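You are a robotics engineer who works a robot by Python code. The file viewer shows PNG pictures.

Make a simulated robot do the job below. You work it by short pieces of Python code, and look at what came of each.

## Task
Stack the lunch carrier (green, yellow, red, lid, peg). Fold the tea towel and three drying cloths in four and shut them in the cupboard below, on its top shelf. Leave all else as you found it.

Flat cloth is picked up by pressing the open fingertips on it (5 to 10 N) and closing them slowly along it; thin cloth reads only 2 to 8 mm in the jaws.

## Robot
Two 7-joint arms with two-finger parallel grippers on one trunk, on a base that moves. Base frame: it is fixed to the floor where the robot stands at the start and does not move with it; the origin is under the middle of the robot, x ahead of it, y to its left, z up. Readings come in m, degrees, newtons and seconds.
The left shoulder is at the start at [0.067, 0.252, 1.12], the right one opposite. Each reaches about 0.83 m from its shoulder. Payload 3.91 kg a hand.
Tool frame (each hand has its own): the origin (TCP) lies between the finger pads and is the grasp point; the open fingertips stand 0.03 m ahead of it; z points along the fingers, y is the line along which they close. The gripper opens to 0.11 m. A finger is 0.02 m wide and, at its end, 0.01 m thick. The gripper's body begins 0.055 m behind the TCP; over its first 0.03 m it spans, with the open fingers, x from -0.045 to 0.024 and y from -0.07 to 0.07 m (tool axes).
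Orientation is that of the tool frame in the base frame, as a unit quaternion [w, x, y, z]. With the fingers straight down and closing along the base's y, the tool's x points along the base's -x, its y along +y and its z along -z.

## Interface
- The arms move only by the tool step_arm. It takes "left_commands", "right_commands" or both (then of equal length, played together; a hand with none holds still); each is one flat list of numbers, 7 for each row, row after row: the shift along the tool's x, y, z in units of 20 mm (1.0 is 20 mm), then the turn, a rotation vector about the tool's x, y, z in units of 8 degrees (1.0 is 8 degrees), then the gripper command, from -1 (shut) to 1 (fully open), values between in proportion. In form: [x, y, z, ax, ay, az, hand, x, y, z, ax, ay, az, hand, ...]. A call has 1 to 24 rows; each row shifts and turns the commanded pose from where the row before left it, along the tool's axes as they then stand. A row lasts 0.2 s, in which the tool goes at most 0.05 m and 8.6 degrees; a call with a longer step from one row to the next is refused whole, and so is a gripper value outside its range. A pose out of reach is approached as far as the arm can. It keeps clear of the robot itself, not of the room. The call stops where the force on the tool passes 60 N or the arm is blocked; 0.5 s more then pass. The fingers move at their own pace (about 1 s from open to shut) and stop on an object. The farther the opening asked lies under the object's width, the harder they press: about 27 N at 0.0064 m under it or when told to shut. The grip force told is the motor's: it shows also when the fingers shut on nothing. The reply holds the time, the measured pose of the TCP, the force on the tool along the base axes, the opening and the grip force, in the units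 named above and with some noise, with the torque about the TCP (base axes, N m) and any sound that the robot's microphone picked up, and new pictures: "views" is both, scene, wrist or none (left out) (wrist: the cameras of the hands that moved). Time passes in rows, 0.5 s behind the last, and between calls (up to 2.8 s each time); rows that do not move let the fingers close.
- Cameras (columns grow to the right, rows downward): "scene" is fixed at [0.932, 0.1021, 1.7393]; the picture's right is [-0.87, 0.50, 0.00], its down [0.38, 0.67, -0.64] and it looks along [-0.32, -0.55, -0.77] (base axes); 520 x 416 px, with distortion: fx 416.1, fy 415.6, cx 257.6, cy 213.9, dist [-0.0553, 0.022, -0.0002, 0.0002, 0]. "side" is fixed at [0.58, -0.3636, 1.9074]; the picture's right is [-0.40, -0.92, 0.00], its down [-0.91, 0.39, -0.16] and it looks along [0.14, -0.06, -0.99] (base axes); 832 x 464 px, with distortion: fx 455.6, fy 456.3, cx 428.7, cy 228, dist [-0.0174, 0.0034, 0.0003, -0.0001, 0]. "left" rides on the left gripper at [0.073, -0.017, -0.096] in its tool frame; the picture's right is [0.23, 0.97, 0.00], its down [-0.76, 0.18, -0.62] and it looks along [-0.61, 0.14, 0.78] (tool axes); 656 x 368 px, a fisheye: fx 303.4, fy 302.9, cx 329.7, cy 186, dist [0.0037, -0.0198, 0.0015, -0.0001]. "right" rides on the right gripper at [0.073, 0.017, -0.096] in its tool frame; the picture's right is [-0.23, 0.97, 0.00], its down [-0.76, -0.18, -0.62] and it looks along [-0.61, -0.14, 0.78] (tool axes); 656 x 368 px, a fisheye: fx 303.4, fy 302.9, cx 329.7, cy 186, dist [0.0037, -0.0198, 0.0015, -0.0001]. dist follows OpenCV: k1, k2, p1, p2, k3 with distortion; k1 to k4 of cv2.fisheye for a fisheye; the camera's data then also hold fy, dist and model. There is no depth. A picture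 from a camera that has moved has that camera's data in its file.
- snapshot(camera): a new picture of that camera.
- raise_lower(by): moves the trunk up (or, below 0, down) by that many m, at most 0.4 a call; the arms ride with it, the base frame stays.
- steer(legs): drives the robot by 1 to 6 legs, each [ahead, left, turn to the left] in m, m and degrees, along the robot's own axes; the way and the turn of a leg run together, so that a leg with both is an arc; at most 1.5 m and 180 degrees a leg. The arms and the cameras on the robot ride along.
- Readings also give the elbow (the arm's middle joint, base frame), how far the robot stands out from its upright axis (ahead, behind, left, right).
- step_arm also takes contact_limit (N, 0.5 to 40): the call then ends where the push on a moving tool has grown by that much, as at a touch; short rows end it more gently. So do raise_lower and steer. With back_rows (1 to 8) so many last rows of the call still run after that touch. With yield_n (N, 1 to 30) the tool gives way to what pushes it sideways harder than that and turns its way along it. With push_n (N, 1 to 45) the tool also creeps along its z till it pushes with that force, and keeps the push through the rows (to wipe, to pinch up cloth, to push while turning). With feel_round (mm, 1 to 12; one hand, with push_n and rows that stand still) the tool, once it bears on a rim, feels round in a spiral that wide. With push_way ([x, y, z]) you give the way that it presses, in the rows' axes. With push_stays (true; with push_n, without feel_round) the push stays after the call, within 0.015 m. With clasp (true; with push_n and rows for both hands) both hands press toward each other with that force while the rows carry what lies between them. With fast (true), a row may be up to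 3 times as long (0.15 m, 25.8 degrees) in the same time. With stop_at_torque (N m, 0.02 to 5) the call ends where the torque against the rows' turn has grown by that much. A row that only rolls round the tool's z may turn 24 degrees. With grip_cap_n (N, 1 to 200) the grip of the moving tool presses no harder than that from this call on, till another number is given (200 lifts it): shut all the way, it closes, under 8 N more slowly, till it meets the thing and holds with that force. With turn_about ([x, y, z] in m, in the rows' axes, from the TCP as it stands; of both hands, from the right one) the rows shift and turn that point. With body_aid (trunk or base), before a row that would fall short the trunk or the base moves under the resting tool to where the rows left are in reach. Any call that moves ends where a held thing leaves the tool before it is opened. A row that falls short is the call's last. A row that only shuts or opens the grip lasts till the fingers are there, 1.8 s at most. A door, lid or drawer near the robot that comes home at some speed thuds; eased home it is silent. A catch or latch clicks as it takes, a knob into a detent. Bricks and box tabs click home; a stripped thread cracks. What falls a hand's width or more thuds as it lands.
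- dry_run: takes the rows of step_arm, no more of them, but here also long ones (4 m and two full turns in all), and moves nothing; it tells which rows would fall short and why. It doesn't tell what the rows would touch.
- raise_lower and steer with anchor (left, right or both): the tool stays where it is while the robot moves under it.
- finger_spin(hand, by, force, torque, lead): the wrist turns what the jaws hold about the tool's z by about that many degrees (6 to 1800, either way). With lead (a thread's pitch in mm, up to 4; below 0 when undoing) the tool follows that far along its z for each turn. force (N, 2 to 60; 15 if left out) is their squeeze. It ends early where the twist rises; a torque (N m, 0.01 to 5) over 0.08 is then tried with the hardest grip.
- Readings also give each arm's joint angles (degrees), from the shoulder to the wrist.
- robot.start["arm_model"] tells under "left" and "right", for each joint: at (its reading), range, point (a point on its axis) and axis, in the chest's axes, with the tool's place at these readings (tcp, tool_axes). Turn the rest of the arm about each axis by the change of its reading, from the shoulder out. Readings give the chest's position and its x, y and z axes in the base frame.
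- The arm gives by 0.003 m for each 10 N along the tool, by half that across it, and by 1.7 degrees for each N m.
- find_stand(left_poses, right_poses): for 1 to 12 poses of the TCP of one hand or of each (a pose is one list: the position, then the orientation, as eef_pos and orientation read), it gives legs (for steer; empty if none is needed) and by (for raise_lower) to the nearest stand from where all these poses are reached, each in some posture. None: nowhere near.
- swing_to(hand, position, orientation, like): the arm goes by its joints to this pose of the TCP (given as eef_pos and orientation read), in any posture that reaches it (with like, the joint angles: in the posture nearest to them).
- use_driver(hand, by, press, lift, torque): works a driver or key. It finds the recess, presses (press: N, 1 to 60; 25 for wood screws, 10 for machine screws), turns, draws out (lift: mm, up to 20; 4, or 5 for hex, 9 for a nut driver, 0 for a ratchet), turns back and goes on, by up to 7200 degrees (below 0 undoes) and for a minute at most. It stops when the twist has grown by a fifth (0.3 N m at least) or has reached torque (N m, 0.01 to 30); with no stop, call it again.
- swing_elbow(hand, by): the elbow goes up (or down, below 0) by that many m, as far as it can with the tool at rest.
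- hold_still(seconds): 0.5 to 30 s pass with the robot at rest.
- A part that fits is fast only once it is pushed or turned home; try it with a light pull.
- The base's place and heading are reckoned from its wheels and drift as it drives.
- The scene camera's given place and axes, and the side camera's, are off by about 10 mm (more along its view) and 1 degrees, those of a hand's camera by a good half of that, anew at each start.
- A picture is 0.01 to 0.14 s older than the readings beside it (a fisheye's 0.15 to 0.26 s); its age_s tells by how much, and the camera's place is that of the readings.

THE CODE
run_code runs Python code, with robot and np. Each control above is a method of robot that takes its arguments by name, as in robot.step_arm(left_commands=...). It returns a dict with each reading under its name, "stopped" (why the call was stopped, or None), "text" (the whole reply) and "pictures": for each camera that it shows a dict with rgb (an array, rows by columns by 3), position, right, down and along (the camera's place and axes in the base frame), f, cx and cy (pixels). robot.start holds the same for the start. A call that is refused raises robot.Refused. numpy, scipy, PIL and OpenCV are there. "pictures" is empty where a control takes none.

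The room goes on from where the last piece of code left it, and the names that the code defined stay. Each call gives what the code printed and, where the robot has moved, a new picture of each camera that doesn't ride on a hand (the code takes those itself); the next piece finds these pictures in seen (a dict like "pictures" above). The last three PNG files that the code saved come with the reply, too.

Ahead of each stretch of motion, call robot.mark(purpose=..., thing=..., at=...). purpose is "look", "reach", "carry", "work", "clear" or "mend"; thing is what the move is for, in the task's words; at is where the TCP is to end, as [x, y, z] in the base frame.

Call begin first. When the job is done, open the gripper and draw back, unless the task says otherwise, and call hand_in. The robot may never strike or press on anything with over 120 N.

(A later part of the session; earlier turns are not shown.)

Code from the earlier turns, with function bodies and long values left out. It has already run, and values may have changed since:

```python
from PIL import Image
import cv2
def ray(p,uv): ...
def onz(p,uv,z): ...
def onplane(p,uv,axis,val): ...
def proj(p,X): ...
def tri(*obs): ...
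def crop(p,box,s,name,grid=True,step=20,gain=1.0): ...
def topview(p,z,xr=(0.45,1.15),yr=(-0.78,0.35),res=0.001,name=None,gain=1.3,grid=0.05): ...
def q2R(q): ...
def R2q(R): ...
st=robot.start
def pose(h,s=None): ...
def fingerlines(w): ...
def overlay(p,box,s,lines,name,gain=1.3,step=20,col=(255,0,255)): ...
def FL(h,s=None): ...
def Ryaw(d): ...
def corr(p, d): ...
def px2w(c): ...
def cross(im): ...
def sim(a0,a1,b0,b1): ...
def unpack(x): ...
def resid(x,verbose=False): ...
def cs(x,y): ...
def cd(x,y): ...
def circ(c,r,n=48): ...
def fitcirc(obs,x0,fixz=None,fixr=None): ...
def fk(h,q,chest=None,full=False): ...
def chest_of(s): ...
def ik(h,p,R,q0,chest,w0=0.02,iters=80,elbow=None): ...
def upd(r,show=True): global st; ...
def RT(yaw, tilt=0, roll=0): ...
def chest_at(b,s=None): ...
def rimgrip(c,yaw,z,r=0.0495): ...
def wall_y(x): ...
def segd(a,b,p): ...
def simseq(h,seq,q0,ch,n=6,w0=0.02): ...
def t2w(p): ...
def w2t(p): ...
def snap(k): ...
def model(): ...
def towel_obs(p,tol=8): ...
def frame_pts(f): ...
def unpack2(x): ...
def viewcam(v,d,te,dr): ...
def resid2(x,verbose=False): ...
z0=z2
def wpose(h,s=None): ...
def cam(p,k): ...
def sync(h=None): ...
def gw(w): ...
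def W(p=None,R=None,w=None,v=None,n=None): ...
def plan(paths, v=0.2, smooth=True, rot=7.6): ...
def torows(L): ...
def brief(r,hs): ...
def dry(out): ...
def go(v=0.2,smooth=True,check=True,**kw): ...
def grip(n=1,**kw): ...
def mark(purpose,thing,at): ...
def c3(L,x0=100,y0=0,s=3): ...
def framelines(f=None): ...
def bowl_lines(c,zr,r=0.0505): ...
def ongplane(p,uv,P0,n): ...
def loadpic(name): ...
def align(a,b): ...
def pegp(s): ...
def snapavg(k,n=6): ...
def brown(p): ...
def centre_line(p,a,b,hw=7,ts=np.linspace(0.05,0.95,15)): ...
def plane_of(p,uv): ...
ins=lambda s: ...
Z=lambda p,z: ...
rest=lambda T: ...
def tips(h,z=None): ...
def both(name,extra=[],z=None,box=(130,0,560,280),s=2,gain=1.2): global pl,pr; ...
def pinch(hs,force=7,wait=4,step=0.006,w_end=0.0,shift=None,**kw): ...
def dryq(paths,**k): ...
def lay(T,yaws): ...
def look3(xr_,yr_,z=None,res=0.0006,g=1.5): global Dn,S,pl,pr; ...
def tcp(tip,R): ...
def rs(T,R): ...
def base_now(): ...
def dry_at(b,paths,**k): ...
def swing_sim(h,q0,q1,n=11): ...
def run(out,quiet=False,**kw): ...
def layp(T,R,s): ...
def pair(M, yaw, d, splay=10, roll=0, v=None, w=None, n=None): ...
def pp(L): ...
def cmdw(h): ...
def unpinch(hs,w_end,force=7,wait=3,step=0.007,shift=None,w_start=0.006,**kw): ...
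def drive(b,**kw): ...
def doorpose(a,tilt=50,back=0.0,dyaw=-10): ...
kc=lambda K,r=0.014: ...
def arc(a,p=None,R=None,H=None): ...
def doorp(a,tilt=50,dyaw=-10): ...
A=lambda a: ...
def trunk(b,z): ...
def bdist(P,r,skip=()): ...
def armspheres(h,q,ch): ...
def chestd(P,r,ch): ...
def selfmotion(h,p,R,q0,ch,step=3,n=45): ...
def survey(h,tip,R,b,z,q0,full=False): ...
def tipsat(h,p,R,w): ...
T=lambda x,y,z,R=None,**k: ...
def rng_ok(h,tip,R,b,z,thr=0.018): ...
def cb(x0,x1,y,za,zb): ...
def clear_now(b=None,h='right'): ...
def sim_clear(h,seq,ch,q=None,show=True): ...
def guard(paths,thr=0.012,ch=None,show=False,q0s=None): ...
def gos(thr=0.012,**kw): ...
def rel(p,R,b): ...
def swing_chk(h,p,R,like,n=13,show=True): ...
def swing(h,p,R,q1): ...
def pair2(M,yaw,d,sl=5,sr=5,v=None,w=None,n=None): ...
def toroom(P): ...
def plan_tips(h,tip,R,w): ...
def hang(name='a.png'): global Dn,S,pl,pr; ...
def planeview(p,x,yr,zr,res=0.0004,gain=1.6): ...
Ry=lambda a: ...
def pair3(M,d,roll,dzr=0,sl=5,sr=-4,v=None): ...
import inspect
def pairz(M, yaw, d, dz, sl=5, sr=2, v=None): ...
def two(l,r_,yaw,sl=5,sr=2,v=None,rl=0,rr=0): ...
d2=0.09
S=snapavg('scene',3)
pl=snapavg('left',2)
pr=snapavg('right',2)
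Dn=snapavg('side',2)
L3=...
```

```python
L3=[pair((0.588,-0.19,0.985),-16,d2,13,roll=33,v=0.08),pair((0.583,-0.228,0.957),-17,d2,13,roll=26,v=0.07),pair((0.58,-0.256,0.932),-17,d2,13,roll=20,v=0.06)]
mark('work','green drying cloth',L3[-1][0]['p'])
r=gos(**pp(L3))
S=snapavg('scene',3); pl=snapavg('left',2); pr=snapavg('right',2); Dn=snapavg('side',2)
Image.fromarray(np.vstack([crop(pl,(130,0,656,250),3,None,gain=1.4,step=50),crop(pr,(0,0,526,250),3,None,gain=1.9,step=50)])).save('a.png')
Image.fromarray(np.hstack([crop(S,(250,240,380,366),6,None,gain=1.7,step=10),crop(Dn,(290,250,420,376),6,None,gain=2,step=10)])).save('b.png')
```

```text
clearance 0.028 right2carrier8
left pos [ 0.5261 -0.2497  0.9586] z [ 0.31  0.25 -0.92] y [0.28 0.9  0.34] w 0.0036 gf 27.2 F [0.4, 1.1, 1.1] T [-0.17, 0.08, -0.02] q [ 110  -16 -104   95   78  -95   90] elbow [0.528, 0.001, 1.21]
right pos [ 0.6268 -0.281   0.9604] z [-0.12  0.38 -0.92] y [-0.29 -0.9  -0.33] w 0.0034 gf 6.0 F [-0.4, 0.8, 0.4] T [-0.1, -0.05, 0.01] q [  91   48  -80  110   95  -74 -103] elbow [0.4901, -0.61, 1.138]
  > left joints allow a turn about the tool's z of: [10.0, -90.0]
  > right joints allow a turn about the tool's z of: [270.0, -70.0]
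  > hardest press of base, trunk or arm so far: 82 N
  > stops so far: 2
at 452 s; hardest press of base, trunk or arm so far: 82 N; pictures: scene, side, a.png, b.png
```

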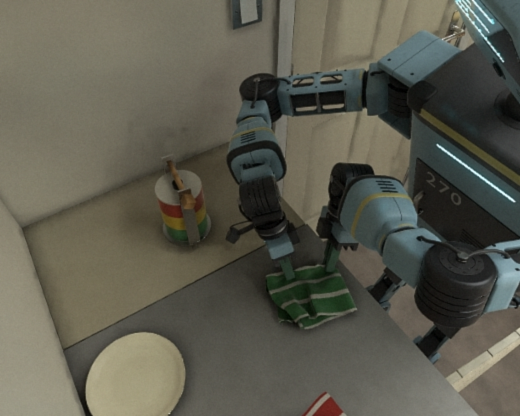

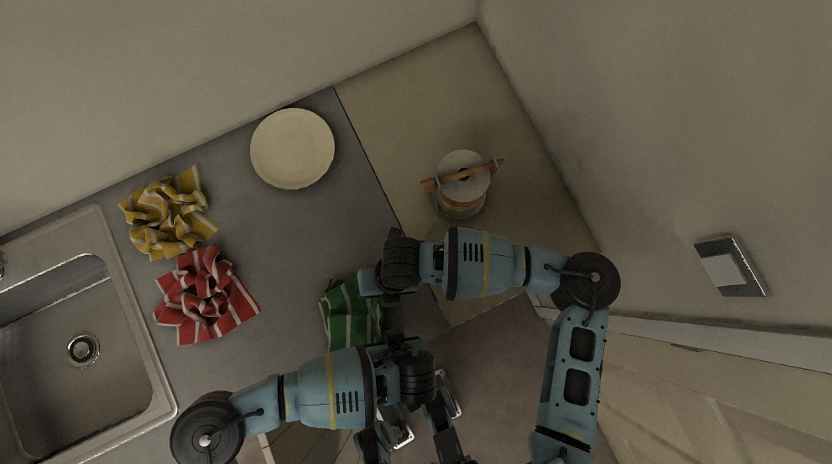

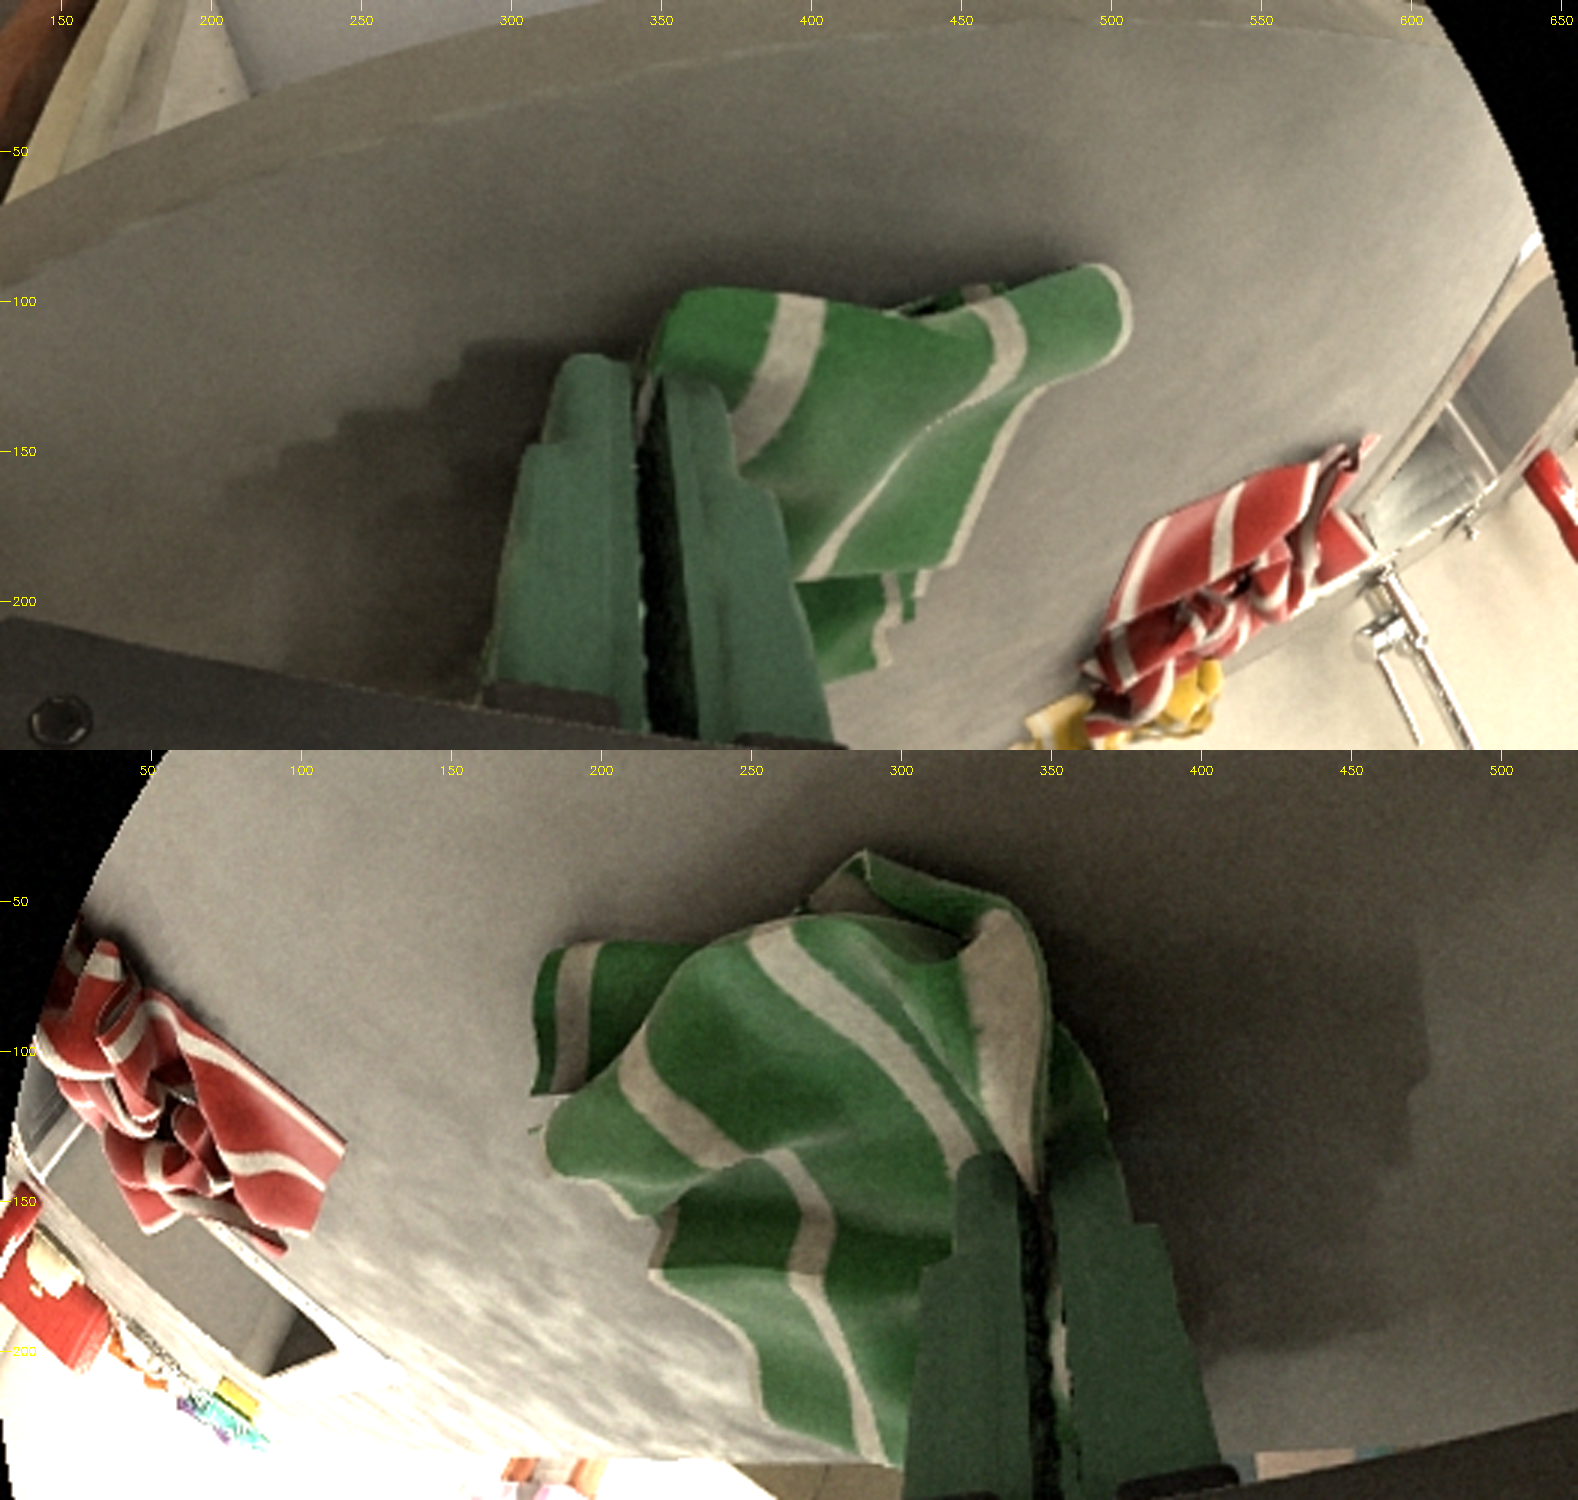

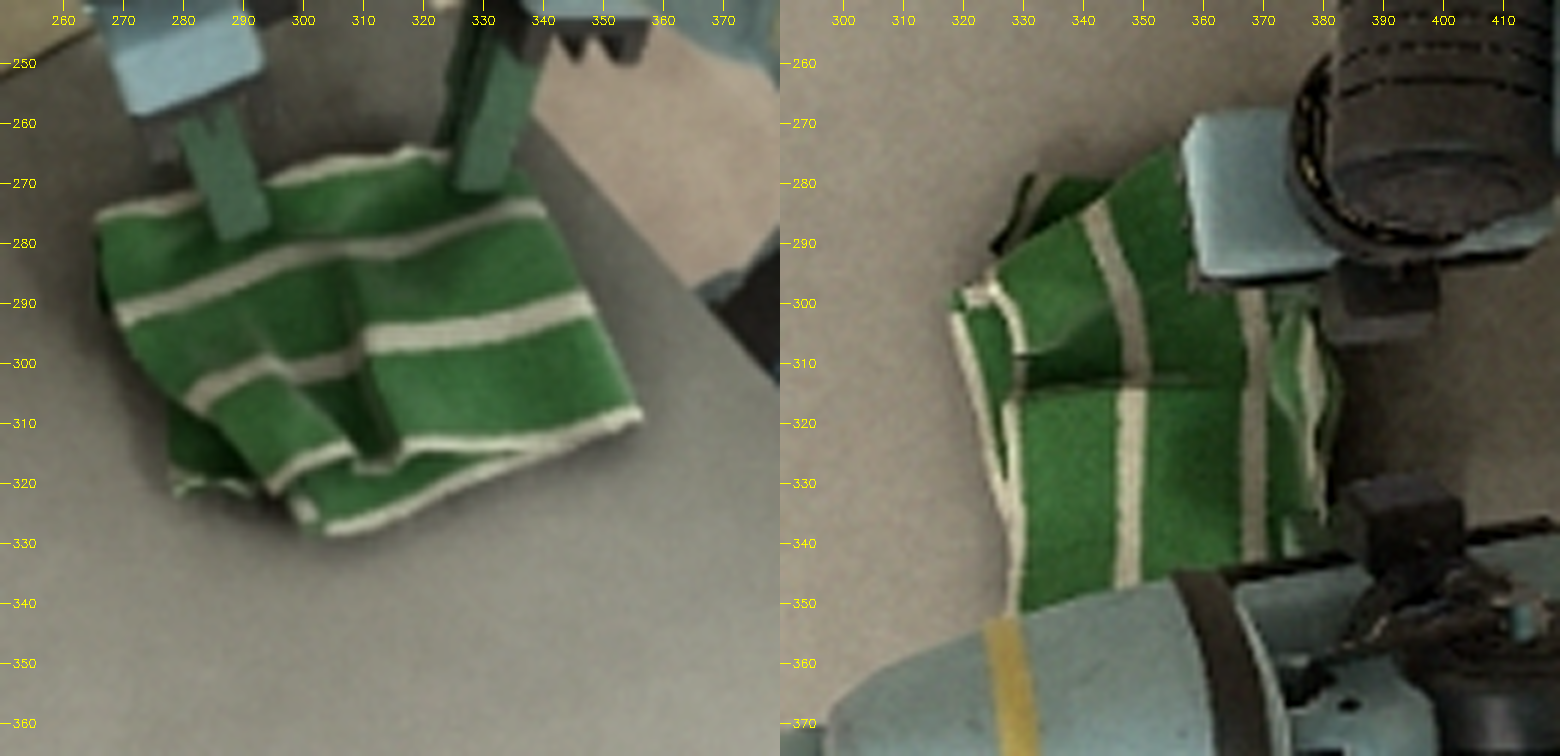

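```python
L3=[pair((0.578,-0.262,0.932),-17,d2,13,roll=18,w=0.028,n=3),pair((0.572,-0.283,0.939),-17,d2,13,roll=9,v=0.05),pair((0.575,-0.275,1.0),-17,0.14,12,roll=0,v=0.1)]
guard(pp(L3),0.012,show=True)
mark('clear','green drying cloth',L3[-1][0]['p'])
r=gos(**pp(L3))
look3((0.46,0.76),(-0.38,-0.04),res=0.0005)
Image.fromarray(crop(S,(250,230,380,366),7,None,gain=1.7,step=10)).save('c.png')
```

```text
left 0 [ 0.526 -0.256  0.96 ] min 0.075 counter14 [ 110  -17 -103   93   78  -94   89] elbow [ 0.53 -0.    1.21] err 0.000
   left 1 [ 0.521 -0.272  0.968] min 0.086 counter14 [ 109  -15 -100   96   76  -89   90] elbow [0.53 0.01 1.2 ] err 0.000
   left 2 [ 0.502 -0.253  1.029] min 0.129 counter14 [112  -6 -91 107  81 -89  93] elbow [0.54 0.06 1.22] err 0.000
   right 0 [ 0.625 -0.286  0.96 ] min 0.029 carrier8 [  92   49  -81  110   95  -75 -104] elbow [ 0.49 -0.61  1.14] err 0.000
   right 1 [ 0.62  -0.303  0.968] min 0.031 carrier8 [  95   47  -83  109   95  -84 -100] elbow [ 0.49 -0.61  1.15] err 0.000
   right 2 [ 0.648 -0.297  1.029] min 0.043 carrier8 [104  40 -83 101  99 -97 -98] elbow [ 0.53 -0.57  1.19] err 0.000
clearance 0.029 right0carrier8
left pos [ 0.5004 -0.2528  1.0286] z [ 0.19 -0.06 -0.98] y [0.29 0.96 0.  ] w 0.0286 gf 0.0 F [0.1, -0.6, 0.7] T [0.08, 0.03, 0.03] q [112  -5 -91 109  81 -89  94] elbow [0.5419, 0.063, 1.2229]
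right pos [ 0.6486 -0.2978  1.0299] z [-0.2   0.06 -0.98] y [-0.3  -0.95  0.  ] w 0.0286 gf 0.1 F [0.5, -0.2, 0.5] T [0.01, 0.06, 0.0] q [105  38 -83 100 100 -97 -96] elbow [0.53, -0.5661, 1.193]
  > left joints allow a turn about the tool's z of: [260.0, -80.0]
  > right joints allow a turn about the tool's z of: [270.0, -70.0]
  > hardest press of base, trunk or arm so far: 82 N
  > stops so far: 2
at 454 s; hardest press of base, trunk or arm so far: 82 N; pictures: scene, side, a.png, b.png, c.png
```

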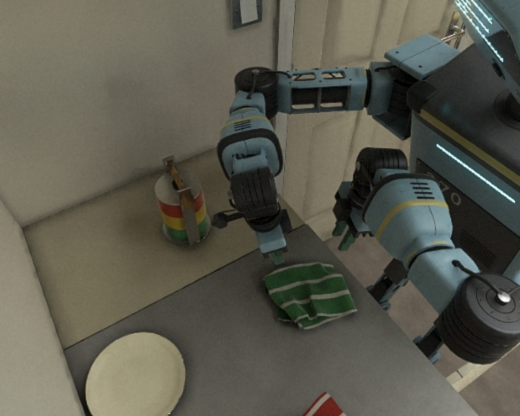

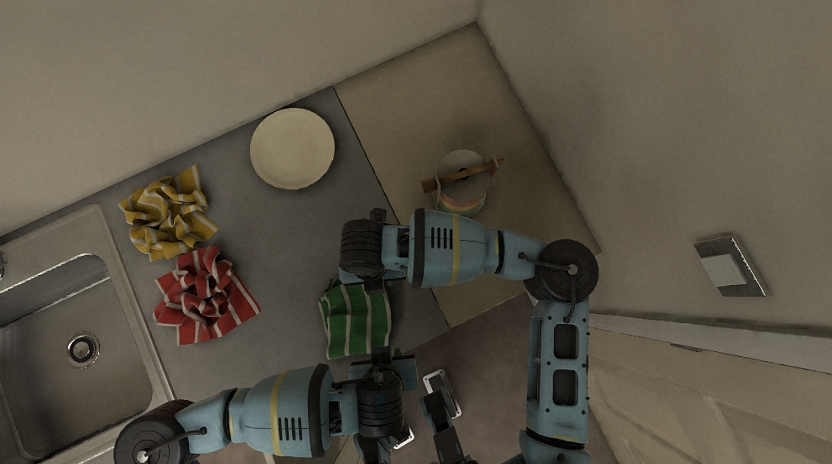

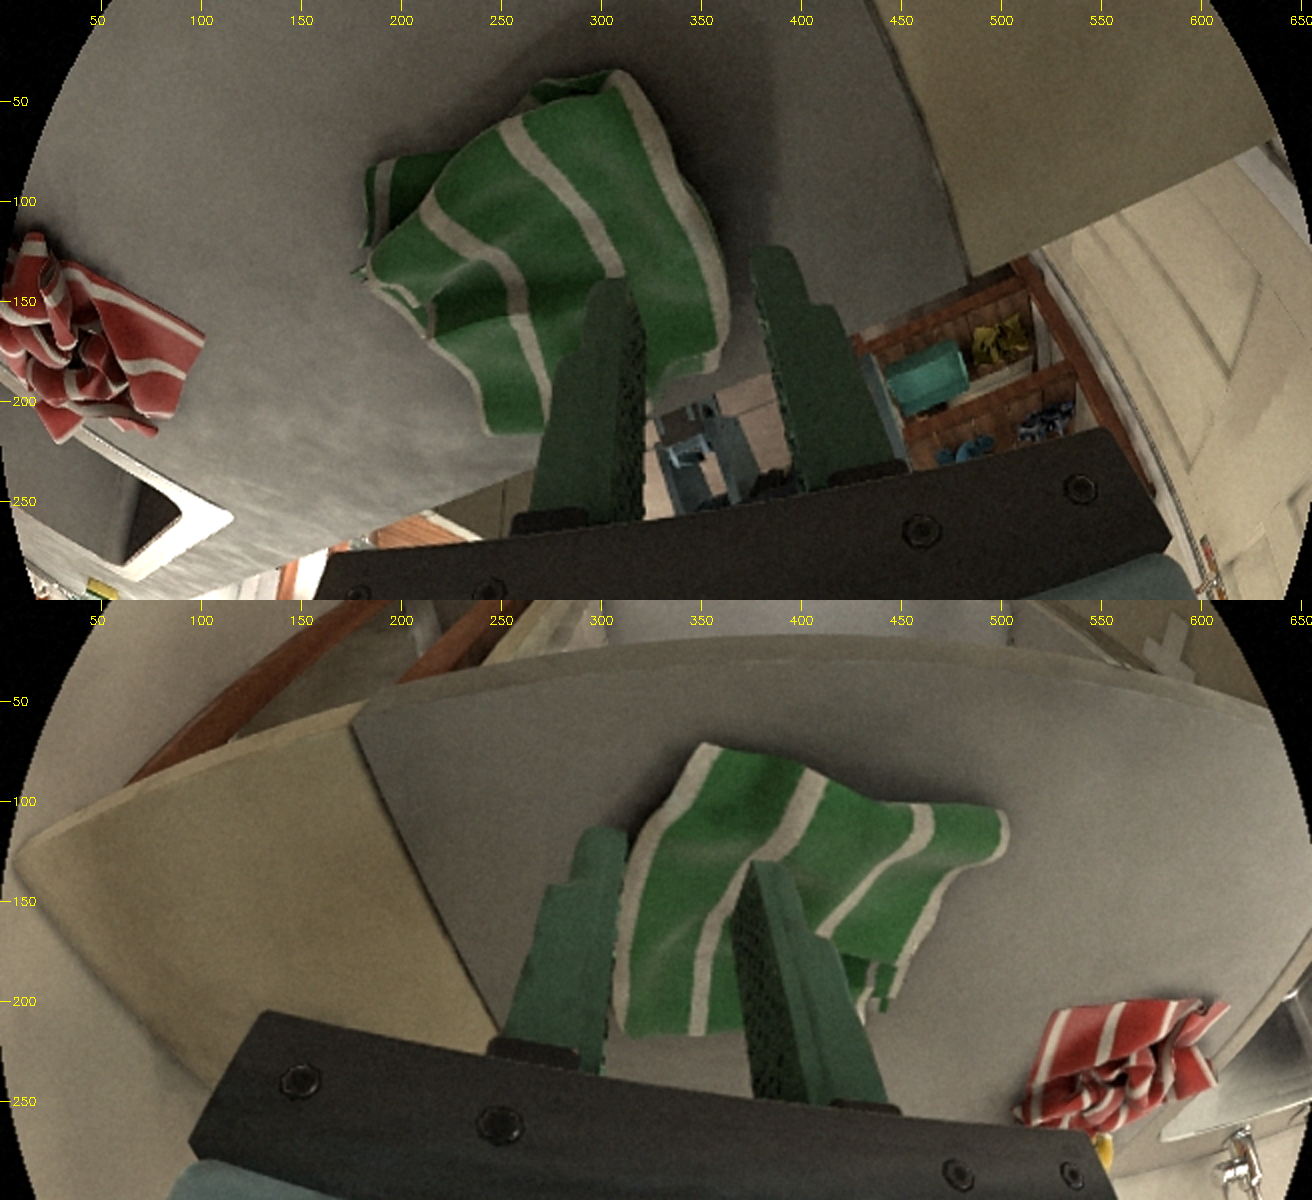

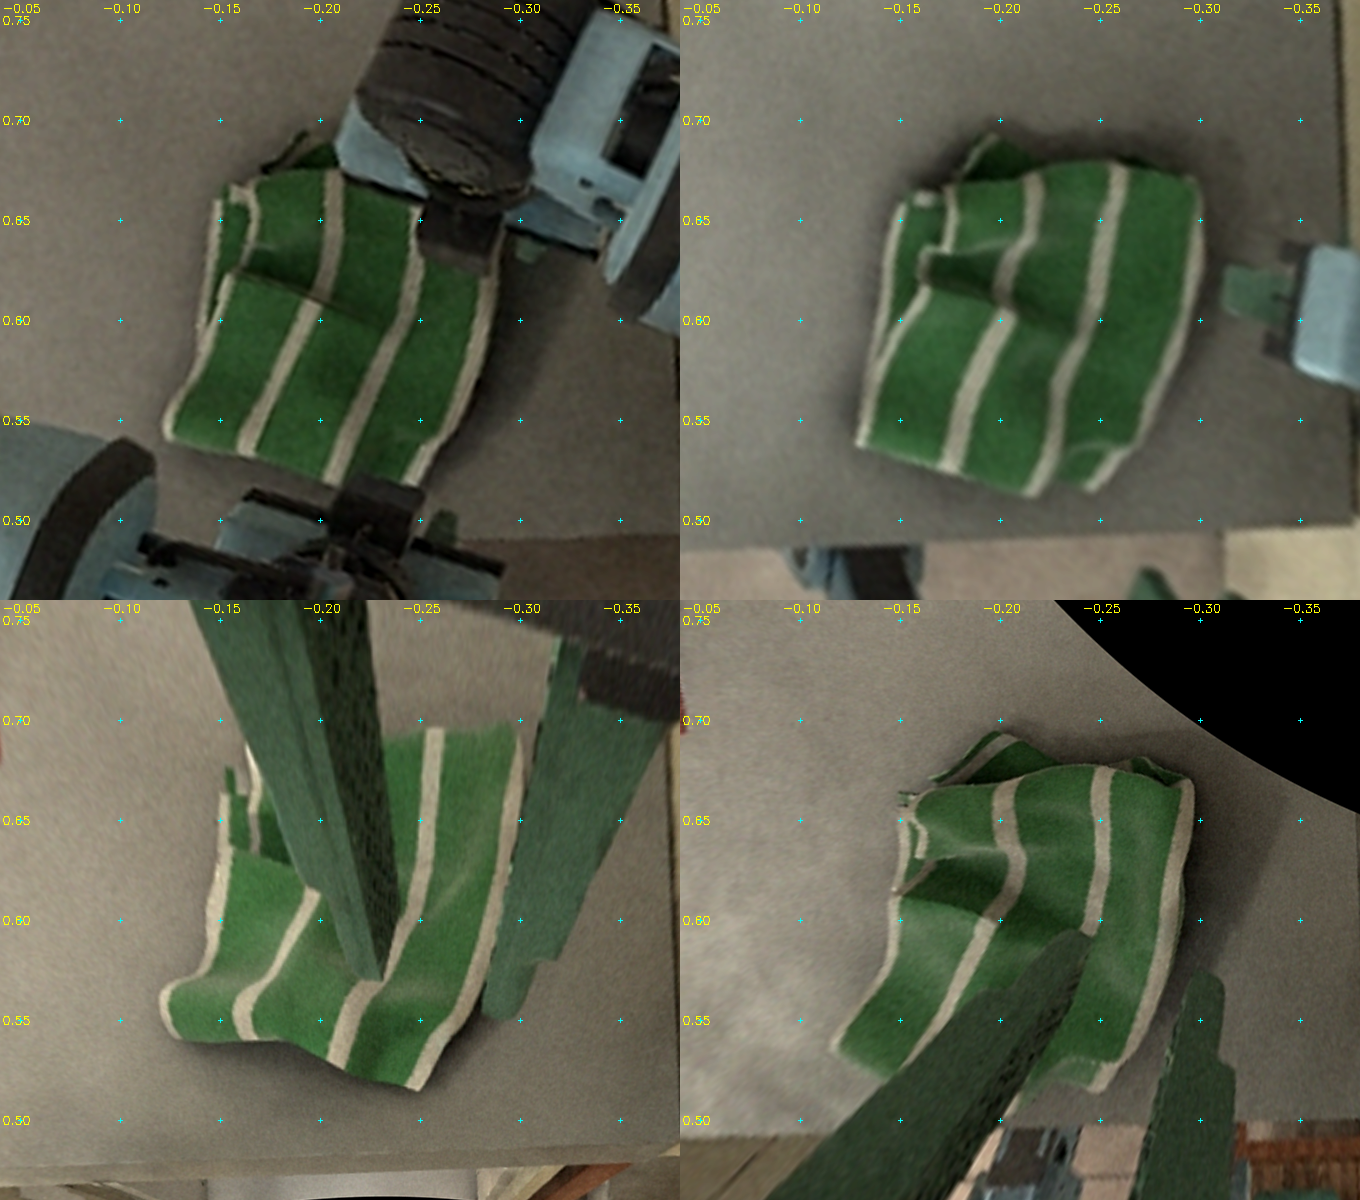

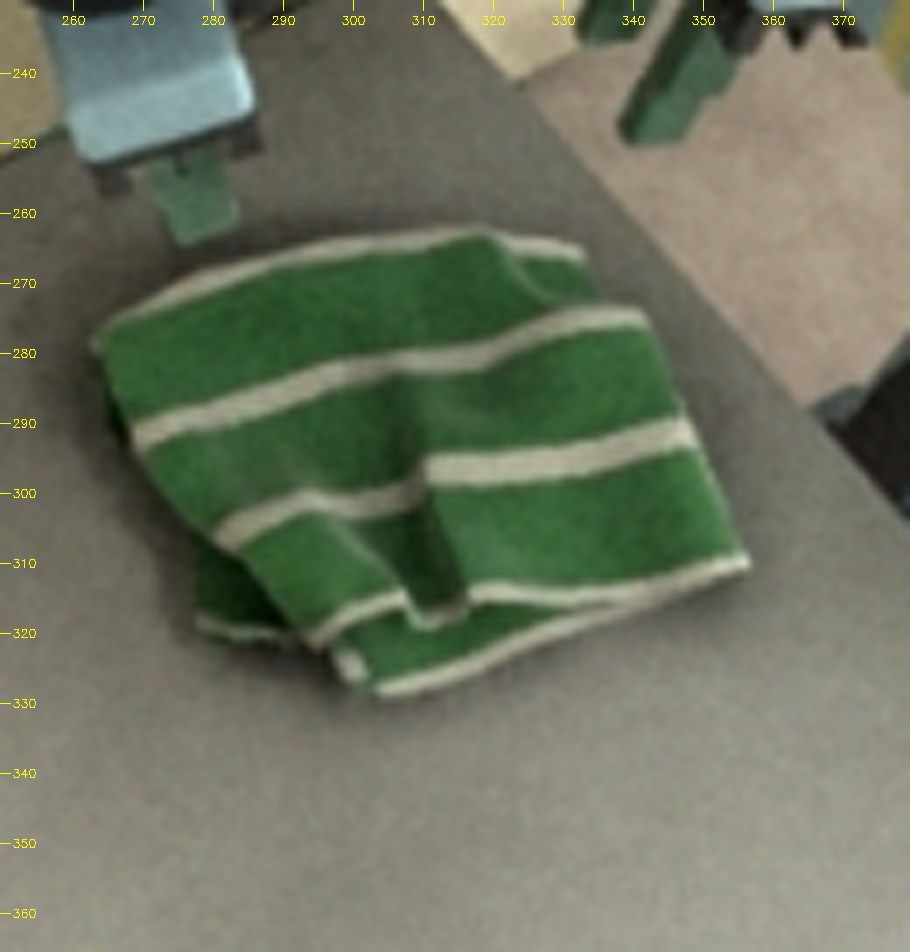

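```python
S=snapavg('scene',4); Dn=snapavg('side',4)
zs=np.arange(0.908,0.975,0.003)
def height_map(cams,xr,yr,res=0.002,zs=zs,k=7):
    cs=[]
    for z in zs:
        ims=[topview(c_,z,xr,yr,res,None,gain=1,grid=0).astype(np.float32) for c_ in cams]
        g=[(i[...,0]+i[...,2])/(i.sum(2)+1) for i in ims]
        g=[(a-cv2.blur(a,(k*3,k*3))) for a in g]
        c=0;n=0
        for i in range(len(g)):
            for j in range(i):
                c=c+cv2.blur(g[i]*g[j],(k,k))/np.sqrt(cv2.blur(g[i]**2,(k,k))*cv2.blur(g[j]**2,(k,k))+1e-7); n+=1
        cs.append(c/n)
    cs=np.array(cs); return zs[cs.argmax(0)],cs.max(0)
H,Cq=height_map([S,Dn],(0.5,0.7),(-0.31,-0.11))
for i in range(5,100,8): print('%.3f'%(0.7-i*0.002),' '.join(('%3d'%round((H[i,j]-z0)*1000) if Cq[i,j]>0.85 else '  .') for j in range(3,100,4)))
```

```text
0.690   .   .   .   .   .   .   .  12   6   .   .   6   .  12   .   .   .   .   .   .   .   .   .   .   .
0.674   .   .   .   .   .   .  30   .   .   .  21   .   .   .   .   .   .   .   .   .   .   .   .   .   .
0.658   .   .   .   .   .  12   .   .   .  33  21  24  27   .   .   .   .   .   .   .   .   .   .   .   .
0.642   .   .   .   9   9   9   .  66   .   .   .  18   .   .  27   9  66   9   .   .   .   .   .   .   .
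0.626   .   .   .   6   .   .   .  12  12   9   6   9   9  21  15  66   9  15   .   .   .   .   .   .   .
0.610   .   .   .   9   .   .   .   .   .   .  18   .   .  15   9  57  12  15  15  12  24  24   .   .   .
0.594   .   .   .   0   .  15  36  21  18  18  21   .   .   .  12  12  12   .  33  21  21   .   .   .   .
0.578   .   .  12  12  12  12  27  18  18  21  21  27  21  66  12  15  15  27  18  18  21   .   .   .   .
0.562   .  21   .   .  15  36   .  21  24  24  21  15   .  18  18   .  27  27  18  18   .   .   .   .   .
0.546   .   .  24  18  18  27  27  30  30  39  36  30  27  27   .   .  18  18  18  21   .   .   .   .   .
0.530   .   .   .   .   .   .  27  30  30  27  21  27  27   .   .  15  15  15  15   .   .   .   .   .   .
0.514   .   .   .   .   .   .   .   .   .   .  21   .   .   .   .   .   .   .   .   .   .   .   .   .   .
at 454 s; hardest press of base, trunk or arm so far: 82 N; pictures: none, as the robot has not moved
```

```python
print(base_now(),chest_of(st)[0])
RG=RT(-13,42); tipG=np.array([0.61,-0.211,0.925]); RLp=RT(-80,10)
ch0=chest_of(st)
print('right to pinch'); qR=sim_clear('right',[(tcp((0.65,-0.29,1.07),RT(110,5)),RT(110,5)),(tcp((0.63,-0.27,1.07),RT(40,15)),RT(40,15)),(tcp((0.59,-0.215,0.99),RG),RG),(tcp(tipG,RG),RG),(tcp((0.60,-0.21,1.03),RG),RG)],ch0)
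print('left park'); qL=sim_clear('left',[(tcp((0.55,-0.05,1.05),RT(-40,12)),RT(-40,12)),(tcp((0.66,0.13,1.20),RLp),RLp)],ch0)
for b in ((-0.03,-0.16,5),(-0.06,-0.16,5)):
    print('stand',b)
    RS=RT(4,42)
    q=sim_clear('right',[(tcp((0.36,-0.205,1.03),RS),RS)],trunk(b,1.2087),qR)
    for z in (1.12,1.033):
        q=sim_clear('right',[(tcp((0.36,-0.205,1.03-(1.21-z)),RS),RS)],trunk(b,z),q)
    q=sim_clear('right',[(tcp((0.37,-0.205,0.62),RS),RS),(tcp((0.5,-0.21,0.60),RS),RS),(tcp((0.645,-0.215,0.60),RS),RS),(tcp((0.645,-0.215,0.545),RS),RS)],trunk(b,1.033),q)
    pL=np.array([0.66-0.184+b[0],0.13,1.20]); q=qL
    for z in (1.2087,1.12,1.033):
        q=sim_clear('left',[(tcp(pL-[0,0,1.21-z],RLp),RLp)],trunk(b,z),q); P_,r_=armspheres('left',q,trunk(b,z)); print('      shoulder',P_[0].round(3),'elbow',P_[4].round(3),bdist(P_[:1],np.array([0.12])))
```

```text
[ 0.1844 -0.1571  3.4303] [ 0.2064 -0.148   1.2126]
right to pinch
    [ 0.651 -0.292  1.1  ] min 0.054 peg11 end 0.093 frame3 chest 0.119 [114  41 -82 106 100 -96 -41] err 0.000
    [ 0.624 -0.275  1.099] min 0.069 frame3 end 0.069 frame3 chest 0.127 [116  46 -84 121  91 -85  40] err 0.000
    [ 0.57  -0.21   1.012] min 0.075 frame3 end 0.077 carrier3 chest 0.074 [ 105   20  -98  135   48 -113  126] err 0.000
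    [ 0.59  -0.206  0.947] min 0.036 counter11 end 0.036 counter11 chest 0.079 [ 100   20 -106  128   38 -106  125] err 0.000
    [ 0.58  -0.205  1.052] min 0.054 counter11 end 0.090 carrier3 chest 0.071 [ 109   20  -93  133   54 -114  123] err 0.000
left park
    [ 0.545 -0.046  1.079] min 0.169 counter13 end 0.214 counter12 chest 0.105 [114  35 -84 128  90 -87  51] err 0.000
    [0.659 0.135 1.23 ] min 0.239 counter13 end 0.299 door0 chest 0.127 [ 122   46  -73   90  107 -108  -33] err 0.000
stand (-0.03, -0.16, 5)
    [ 0.34  -0.206  1.052] min 0.191 frame3 end 0.191 frame3 chest 0.037 [ 110   24  -93  143   51 -108  115] err 0.000
    [ 0.34  -0.206  0.962] min 0.128 counter3 end 0.171 counter3 chest 0.010 [ 121   20  -93  143   55 -110  119] err 0.011
    [ 0.34  -0.206  0.875] min 0.067 counter3 end 0.116 counter3 chest -0.005 [ 133   17  -97  143   59 -107  125] err 0.017
    [ 0.35  -0.206  0.642] min 0.038 counter3 end 0.038 counter3 chest 0.066 [ 111   14 -131  127   18  -95  133] err 0.000
    [ 0.48  -0.211  0.622] min 0.038 counter3 end 0.043 counter3 chest 0.073 [ 116   18 -130  108   21  -71  123] err 0.000
    [ 0.625 -0.216  0.622] min -0.027 counter6 end -0.027 counter6 chest 0.064 [ 118   15 -129   80   33  -48  108] err 0.000
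    [ 0.625 -0.216  0.567] min -0.023 counter6 end 0.009 counter5 chest 0.061 [ 111   12 -129   70   29  -44  110] err 0.000
    [0.445 0.135 1.228] min 0.295 door0 end 0.295 door0 chest 0.124 [ 123   45  -73   88  106 -109  -35] err 0.000
      shoulder [-0.009  0.095  1.202] elbow [0.219 0.329 1.272] (np.float64(0.2224041714322887), 'door0')
    [0.445 0.135 1.14 ] min 0.196 door0 end 0.203 door0 chest 0.129 [ 131   47  -69   94  107 -111  -31] err 0.000
      shoulder [0.015 0.097 1.11 ] elbow [0.235 0.34  1.172] (np.float64(0.1275913749990946), 'door0')
    [0.445 0.135 1.053] min 0.112 door0 end 0.116 door0 chest 0.131 [ 135   48  -66   97  108 -112  -29] err 0.000
      shoulder [0.028 0.098 1.022] elbow [0.245 0.345 1.079] (np.float64(0.03817454020363867), 'door0')
stand (-0.06, -0.16, 5)
    [ 0.34  -0.206  1.052] min 0.187 frame3 end 0.187 frame3 chest 0.065 [ 111   27  -93  139   50 -103  109] err 0.000
    [ 0.34  -0.206  0.962] min 0.153 counter3 end 0.172 counter3 chest 0.029 [ 117   25  -90  142   50 -109  111] err 0.000
    [ 0.34  -0.206  0.875] min 0.085 counter3 end 0.092 counter3 chest 0.011 [ 121   24  -88  144   50 -113  112] err 0.001
    [ 0.35  -0.206  0.642] min 0.078 counter3 end 0.095 counter3 chest 0.087 [ 101   23 -117  124   12  -93  117] err 0.000
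    [ 0.48  -0.211  0.622] min 0.080 counter6 end 0.080 counter6 chest 0.089 [ 106   25 -114  103   18  -71  107] err 0.000
    [ 0.625 -0.216  0.622] min -0.004 counter7 end -0.004 counter7 chest 0.072 [ 109   17 -112   72   32  -49   91] err 0.000
    [ 0.625 -0.216  0.567] min 0.004 counter7 end 0.020 rwall7 chest 0.066 [ 102   13 -113   61   28  -43   93] err 0.000
    [0.415 0.135 1.228] min 0.298 door0 end 0.298 door0 chest 0.124 [ 123   45  -73   88  106 -109  -35] err 0.000
      shoulder [-0.039  0.095  1.202] elbow [0.189 0.329 1.272] (np.float64(0.23018143178438238), 'door0')
    [0.415 0.135 1.14 ] min 0.197 door0 end 0.204 door0 chest 0.129 [ 131   47  -69   94  107 -111  -31] err 0.000
      shoulder [-0.015  0.097  1.11 ] elbow [0.205 0.34  1.172] (np.float64(0.13541974360141723), 'door0')
    [0.415 0.135 1.053] min 0.113 door0 end 0.117 door0 chest 0.131 [ 135   48  -66   97  108 -112  -29] err 0.000
      shoulder [-0.002  0.098  1.022] elbow [0.215 0.345 1.079] (np.float64(0.04787752964765854), 'door0')
at 454 s; hardest press of base, trunk or arm so far: 82 N; pictures: none, as the robot has not moved
```

```python
q0=np.array([102,13,-100,70,28,-43,93.])
import time
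for tip,bs,yaws in (((0.79,-0.02),((0.13,-0.15,8),(0.10,-0.15,10),(0.16,-0.15,8),(0.13,-0.14,14)),(12,22)),):
  for b in bs:
    for z in (1.033,1.055):
      for yw_ in yaws:
        for tl in (45,55):
            print(tip,b,z,yw_,tl,'|',rng_ok('right',(*tip,0.585),RT(yw_,tl),b,z),'|',rng_ok('right',(*tip,0.54),RT(yw_,tl),b,z)[:22])
```

```text
(0.79, -0.02) (0.13, -0.15, 8) 1.033 12 45 | best 0.030 lwall12 j3 -50..-32 j2 -7..-15 j4 58 elbow [ 0.45 -0.29  0.77]..[ 0.41 -0.26  0.76] | best 0.030 lwall12 j3 
(0.79, -0.02) (0.13, -0.15, 8) 1.033 12 55 | best 0.032 lwall12 j3 -59..-35 j2 -4..-13 j4 59 elbow [ 0.45 -0.31  0.77]..[ 0.4  -0.27  0.75] | best 0.011 shelf11
(0.79, -0.02) (0.13, -0.15, 8) 1.033 22 45 | best 0.034 rwall3 j3 -47..-26 j2 -4..-14 j4 61 elbow [ 0.44 -0.31  0.77]..[ 0.4  -0.27  0.75] | best 0.033 rwall3 j3 -
(0.79, -0.02) (0.13, -0.15, 8) 1.033 22 55 | best 0.038 rwall3 j3 -54..-31 j2 0..-11 j4 63 elbow [ 0.44 -0.33  0.76]..[ 0.39 -0.29  0.74] | best 0.011 shelf11
(0.79, -0.02) (0.13, -0.15, 8) 1.055 12 45 | best 0.027 counter3 j3 -49..-33 j2 -9..-15 j4 51 elbow [ 0.44 -0.28  0.8 ]..[ 0.41 -0.26  0.79] | best 0.021 counter3 j3
(0.79, -0.02) (0.13, -0.15, 8) 1.055 12 55 | best 0.032 lwall12 j3 -61..-36 j2 -5..-13 j4 53 elbow [ 0.44 -0.3   0.79]..[ 0.4  -0.27  0.77] | best 0.011 shelf11
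(0.79, -0.02) (0.13, -0.15, 8) 1.055 22 45 | best 0.033 counter3 j3 -49..-27 j2 -5..-14 j4 55 elbow [ 0.44 -0.31  0.79]..[ 0.41 -0.27  0.78] | best 0.028 counter3 j3
(0.79, -0.02) (0.13, -0.15, 8) 1.055 22 55 | best 0.037 rwall3 j3 -56..-29 j2 -1..-12 j4 57 elbow [ 0.44 -0.32  0.78]..[ 0.39 -0.28  0.76] | best 0.011 shelf11
(0.79, -0.02) (0.1, -0.15, 10) 1.033 12 45 | best 0.030 lwall12 j3 -54..-21 j2 -5..-17 j4 52 elbow [ 0.45 -0.29  0.79]..[ 0.4  -0.24  0.77] | best 0.030 lwall12 j3 
(0.79, -0.02) (0.1, -0.15, 10) 1.033 12 55 | best 0.032 lwall12 j3 -62..-26 j2 -2..-15 j4 54 elbow [ 0.44 -0.3   0.78]..[ 0.38 -0.25  0.76] | best 0.011 shelf11
(0.79, -0.02) (0.1, -0.15, 10) 1.033 22 45 | best 0.040 lwall12 j3 -50..-15 j2 -2..-17 j4 56 elbow [ 0.45 -0.31  0.78]..[ 0.39 -0.25  0.77] | best 0.037 shelf11 j3 
(0.79, -0.02) (0.1, -0.15, 10) 1.033 22 55 | best 0.044 rwall3 j3 -56..-19 j2 1..-14 j4 58 elbow [ 0.44 -0.33  0.77]..[ 0.37 -0.26  0.75] | best 0.011 shelf11
(0.79, -0.02) (0.1, -0.15, 10) 1.055 12 45 | best 0.027 counter3 j3 -42..-19 j2 -10..-18 j4 44 elbow [ 0.43 -0.27  0.81]..[ 0.4  -0.24  0.8 ] | best 0.014 counter3
(0.79, -0.02) (0.1, -0.15, 10) 1.055 12 55 | best 0.032 lwall12 j3 -58..-27 j2 -5..-15 j4 46 elbow [ 0.43 -0.29  0.8 ]..[ 0.39 -0.25  0.79] | best 0.011 shelf11
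(0.79, -0.02) (0.1, -0.15, 10) 1.055 22 45 | best 0.034 counter3 j3 -44..-13 j2 -5..-18 j4 49 elbow [ 0.43 -0.29  0.8 ]..[ 0.39 -0.24  0.79] | best 0.026 counter3 j3
(0.79, -0.02) (0.1, -0.15, 10) 1.055 22 55 | best 0.041 counter3 j3 -59..-20 j2 0..-14 j4 51 elbow [ 0.44 -0.32  0.8 ]..[ 0.38 -0.26  0.78] | best 0.011 shelf11
(0.79, -0.02) (0.16, -0.15, 8) 1.033 12 45 | best 0.027 lwall12 j3 -46..-36 j2 -8..-13 j4 66 elbow [ 0.45 -0.29  0.75]..[ 0.42 -0.27  0.75] | best 0.027 lwall12 j3 
(0.79, -0.02) (0.16, -0.15, 8) 1.033 12 55 | best 0.029 lwall12 j3 -53..-40 j2 -4..-10 j4 67 elbow [ 0.44 -0.31  0.74]..[ 0.41 -0.29  0.73] | best 0.011 shelf11
(0.79, -0.02) (0.16, -0.15, 8) 1.033 22 45 | best 0.029 rwall3 j3 -41..-31 j2 -6..-11 j4 69 elbow [ 0.44 -0.31  0.74]..[ 0.42 -0.28  0.74] | best 0.028 rwall3 j3 -
(0.79, -0.02) (0.16, -0.15, 8) 1.033 22 55 | best 0.034 rwall3 j3 -49..-34 j2 -1..-9 j4 71 elbow [ 0.44 -0.33  0.74]..[ 0.4  -0.3   0.72] | best 0.011 shelf11
(0.79, -0.02) (0.16, -0.15, 8) 1.055 12 45 | best 0.026 lwall12 j3 -47..-39 j2 -8..-11 j4 60 elbow [ 0.45 -0.29  0.78]..[ 0.43 -0.28  0.77] | best 0.027 rwall3 j3 -
(0.79, -0.02) (0.16, -0.15, 8) 1.055 12 55 | best 0.028 rwall3 j3 -55..-42 j2 -5..-10 j4 61 elbow [ 0.44 -0.31  0.77]..[ 0.41 -0.29  0.76] | best 0.011 shelf11
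(0.79, -0.02) (0.16, -0.15, 8) 1.055 22 45 | best 0.029 rwall3 j3 -43..-33 j2 -6..-11 j4 64 elbow [ 0.44 -0.31  0.77]..[ 0.42 -0.29  0.76] | best 0.027 rwall3 j3 -
(0.79, -0.02) (0.16, -0.15, 8) 1.055 22 55 | best 0.033 rwall3 j3 -52..-36 j2 -1..-8 j4 65 elbow [ 0.44 -0.33  0.76]..[ 0.4  -0.3   0.75] | best 0.011 shelf11
(0.79, -0.02) (0.13, -0.14, 14) 1.033 12 45 | best 0.030 lwall12 j3 -43..-23 j2 0..-11 j4 69 elbow [ 0.45 -0.3   0.75]..[ 0.4  -0.25  0.74] | best 0.030 lwall12 j3 
(0.79, -0.02) (0.13, -0.14, 14) 1.033 12 55 | best 0.032 lwall12 j3 -50..-27 j2 2..-9 j4 70 elbow [ 0.45 -0.31  0.74]..[ 0.39 -0.27  0.73] | best 0.011 shelf11
(0.79, -0.02) (0.13, -0.14, 14) 1.033 22 45 | best 0.040 lwall12 j3 -39..-17 j2 1..-12 j4 72 elbow [ 0.44 -0.31  0.74]..[ 0.39 -0.25  0.73] | best 0.037 shelf11 j3 
(0.79, -0.02) (0.13, -0.14, 14) 1.033 22 55 | best 0.044 rwall3 j3 -46..-20 j2 5..-9 j4 74 elbow [ 0.44 -0.34  0.74]..[ 0.37 -0.27  0.72] | best 0.011 shelf11
(0.79, -0.02) (0.13, -0.14, 14) 1.055 12 45 | best 0.030 lwall12 j3 -45..-21 j2 0..-12 j4 64 elbow [ 0.45 -0.29  0.77]..[ 0.4  -0.25  0.76] | best 0.030 lwall12 j3 
(0.79, -0.02) (0.13, -0.14, 14) 1.055 12 55 | best 0.032 lwall12 j3 -52..-26 j2 2..-10 j4 65 elbow [ 0.45 -0.31  0.77]..[ 0.39 -0.26  0.75] | best 0.011 shelf11
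(0.79, -0.02) (0.13, -0.14, 14) 1.055 22 45 | best 0.040 rwall3 j3 -41..-18 j2 1..-11 j4 67 elbow [ 0.44 -0.31  0.77]..[ 0.39 -0.26  0.76] | best 0.037 shelf11 j3 
(0.79, -0.02) (0.13, -0.14, 14) 1.055 22 55 | best 0.044 rwall3 j3 -49..-21 j2 5..-8 j4 68 elbow [ 0.44 -0.33  0.76]..[ 0.38 -0.27  0.74] | best 0.011 shelf11
at 454 s; hardest press of base, trunk or arm so far: 82 N; pictures: none, as the robot has not moved
```

```python
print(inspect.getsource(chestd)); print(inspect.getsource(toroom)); print({k:v for k,v in st.items() if 'stands' in k or 'trunk' in k})
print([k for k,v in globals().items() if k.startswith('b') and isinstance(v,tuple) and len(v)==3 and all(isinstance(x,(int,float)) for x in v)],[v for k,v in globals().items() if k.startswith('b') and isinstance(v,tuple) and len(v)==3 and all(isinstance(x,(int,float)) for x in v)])
for tip in ((0.70,-0.02),(0.74,-0.02),(0.77,-0.02)):
  for b in ((0.0,-0.16,6),(0.04,-0.16,6),(0.08,-0.16,6)):
        for tl in (48,):
            print(tip,b,tl,'|',rng_ok('right',(*tip,0.585),RT(20,tl),b,1.04),'|',rng_ok('right',(*tip,0.54),RT(20,tl),b,1.04)[:40])
```

```text
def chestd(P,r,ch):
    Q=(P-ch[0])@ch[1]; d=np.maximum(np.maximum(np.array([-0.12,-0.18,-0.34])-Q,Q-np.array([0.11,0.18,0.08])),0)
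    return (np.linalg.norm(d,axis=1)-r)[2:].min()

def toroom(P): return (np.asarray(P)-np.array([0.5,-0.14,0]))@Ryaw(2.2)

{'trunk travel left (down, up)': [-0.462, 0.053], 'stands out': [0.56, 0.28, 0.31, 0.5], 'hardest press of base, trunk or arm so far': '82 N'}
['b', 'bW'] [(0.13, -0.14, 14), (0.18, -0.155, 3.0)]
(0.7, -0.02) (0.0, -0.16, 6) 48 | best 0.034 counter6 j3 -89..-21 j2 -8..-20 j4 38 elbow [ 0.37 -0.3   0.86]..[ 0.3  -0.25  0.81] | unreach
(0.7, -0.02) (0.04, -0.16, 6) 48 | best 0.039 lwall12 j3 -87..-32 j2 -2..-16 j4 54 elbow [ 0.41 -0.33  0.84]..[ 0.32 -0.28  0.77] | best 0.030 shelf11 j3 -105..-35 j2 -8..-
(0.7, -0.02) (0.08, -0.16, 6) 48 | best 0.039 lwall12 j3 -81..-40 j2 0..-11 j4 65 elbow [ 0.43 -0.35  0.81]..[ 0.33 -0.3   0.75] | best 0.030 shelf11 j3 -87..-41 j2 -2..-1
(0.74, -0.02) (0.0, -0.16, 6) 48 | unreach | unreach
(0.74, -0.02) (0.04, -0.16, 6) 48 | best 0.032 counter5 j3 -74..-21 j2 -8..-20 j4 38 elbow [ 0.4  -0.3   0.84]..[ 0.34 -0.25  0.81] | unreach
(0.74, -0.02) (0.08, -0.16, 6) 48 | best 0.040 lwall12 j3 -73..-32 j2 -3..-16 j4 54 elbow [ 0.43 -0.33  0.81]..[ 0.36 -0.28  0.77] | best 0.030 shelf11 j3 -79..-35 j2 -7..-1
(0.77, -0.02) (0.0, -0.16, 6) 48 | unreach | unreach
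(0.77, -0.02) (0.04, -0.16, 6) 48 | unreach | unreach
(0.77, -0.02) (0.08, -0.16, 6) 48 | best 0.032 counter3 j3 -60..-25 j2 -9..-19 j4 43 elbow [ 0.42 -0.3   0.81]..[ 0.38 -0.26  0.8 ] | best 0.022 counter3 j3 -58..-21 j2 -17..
at 454 s; hardest press of base, trunk or arm so far: 82 N; pictures: none, as the robot has not moved
```

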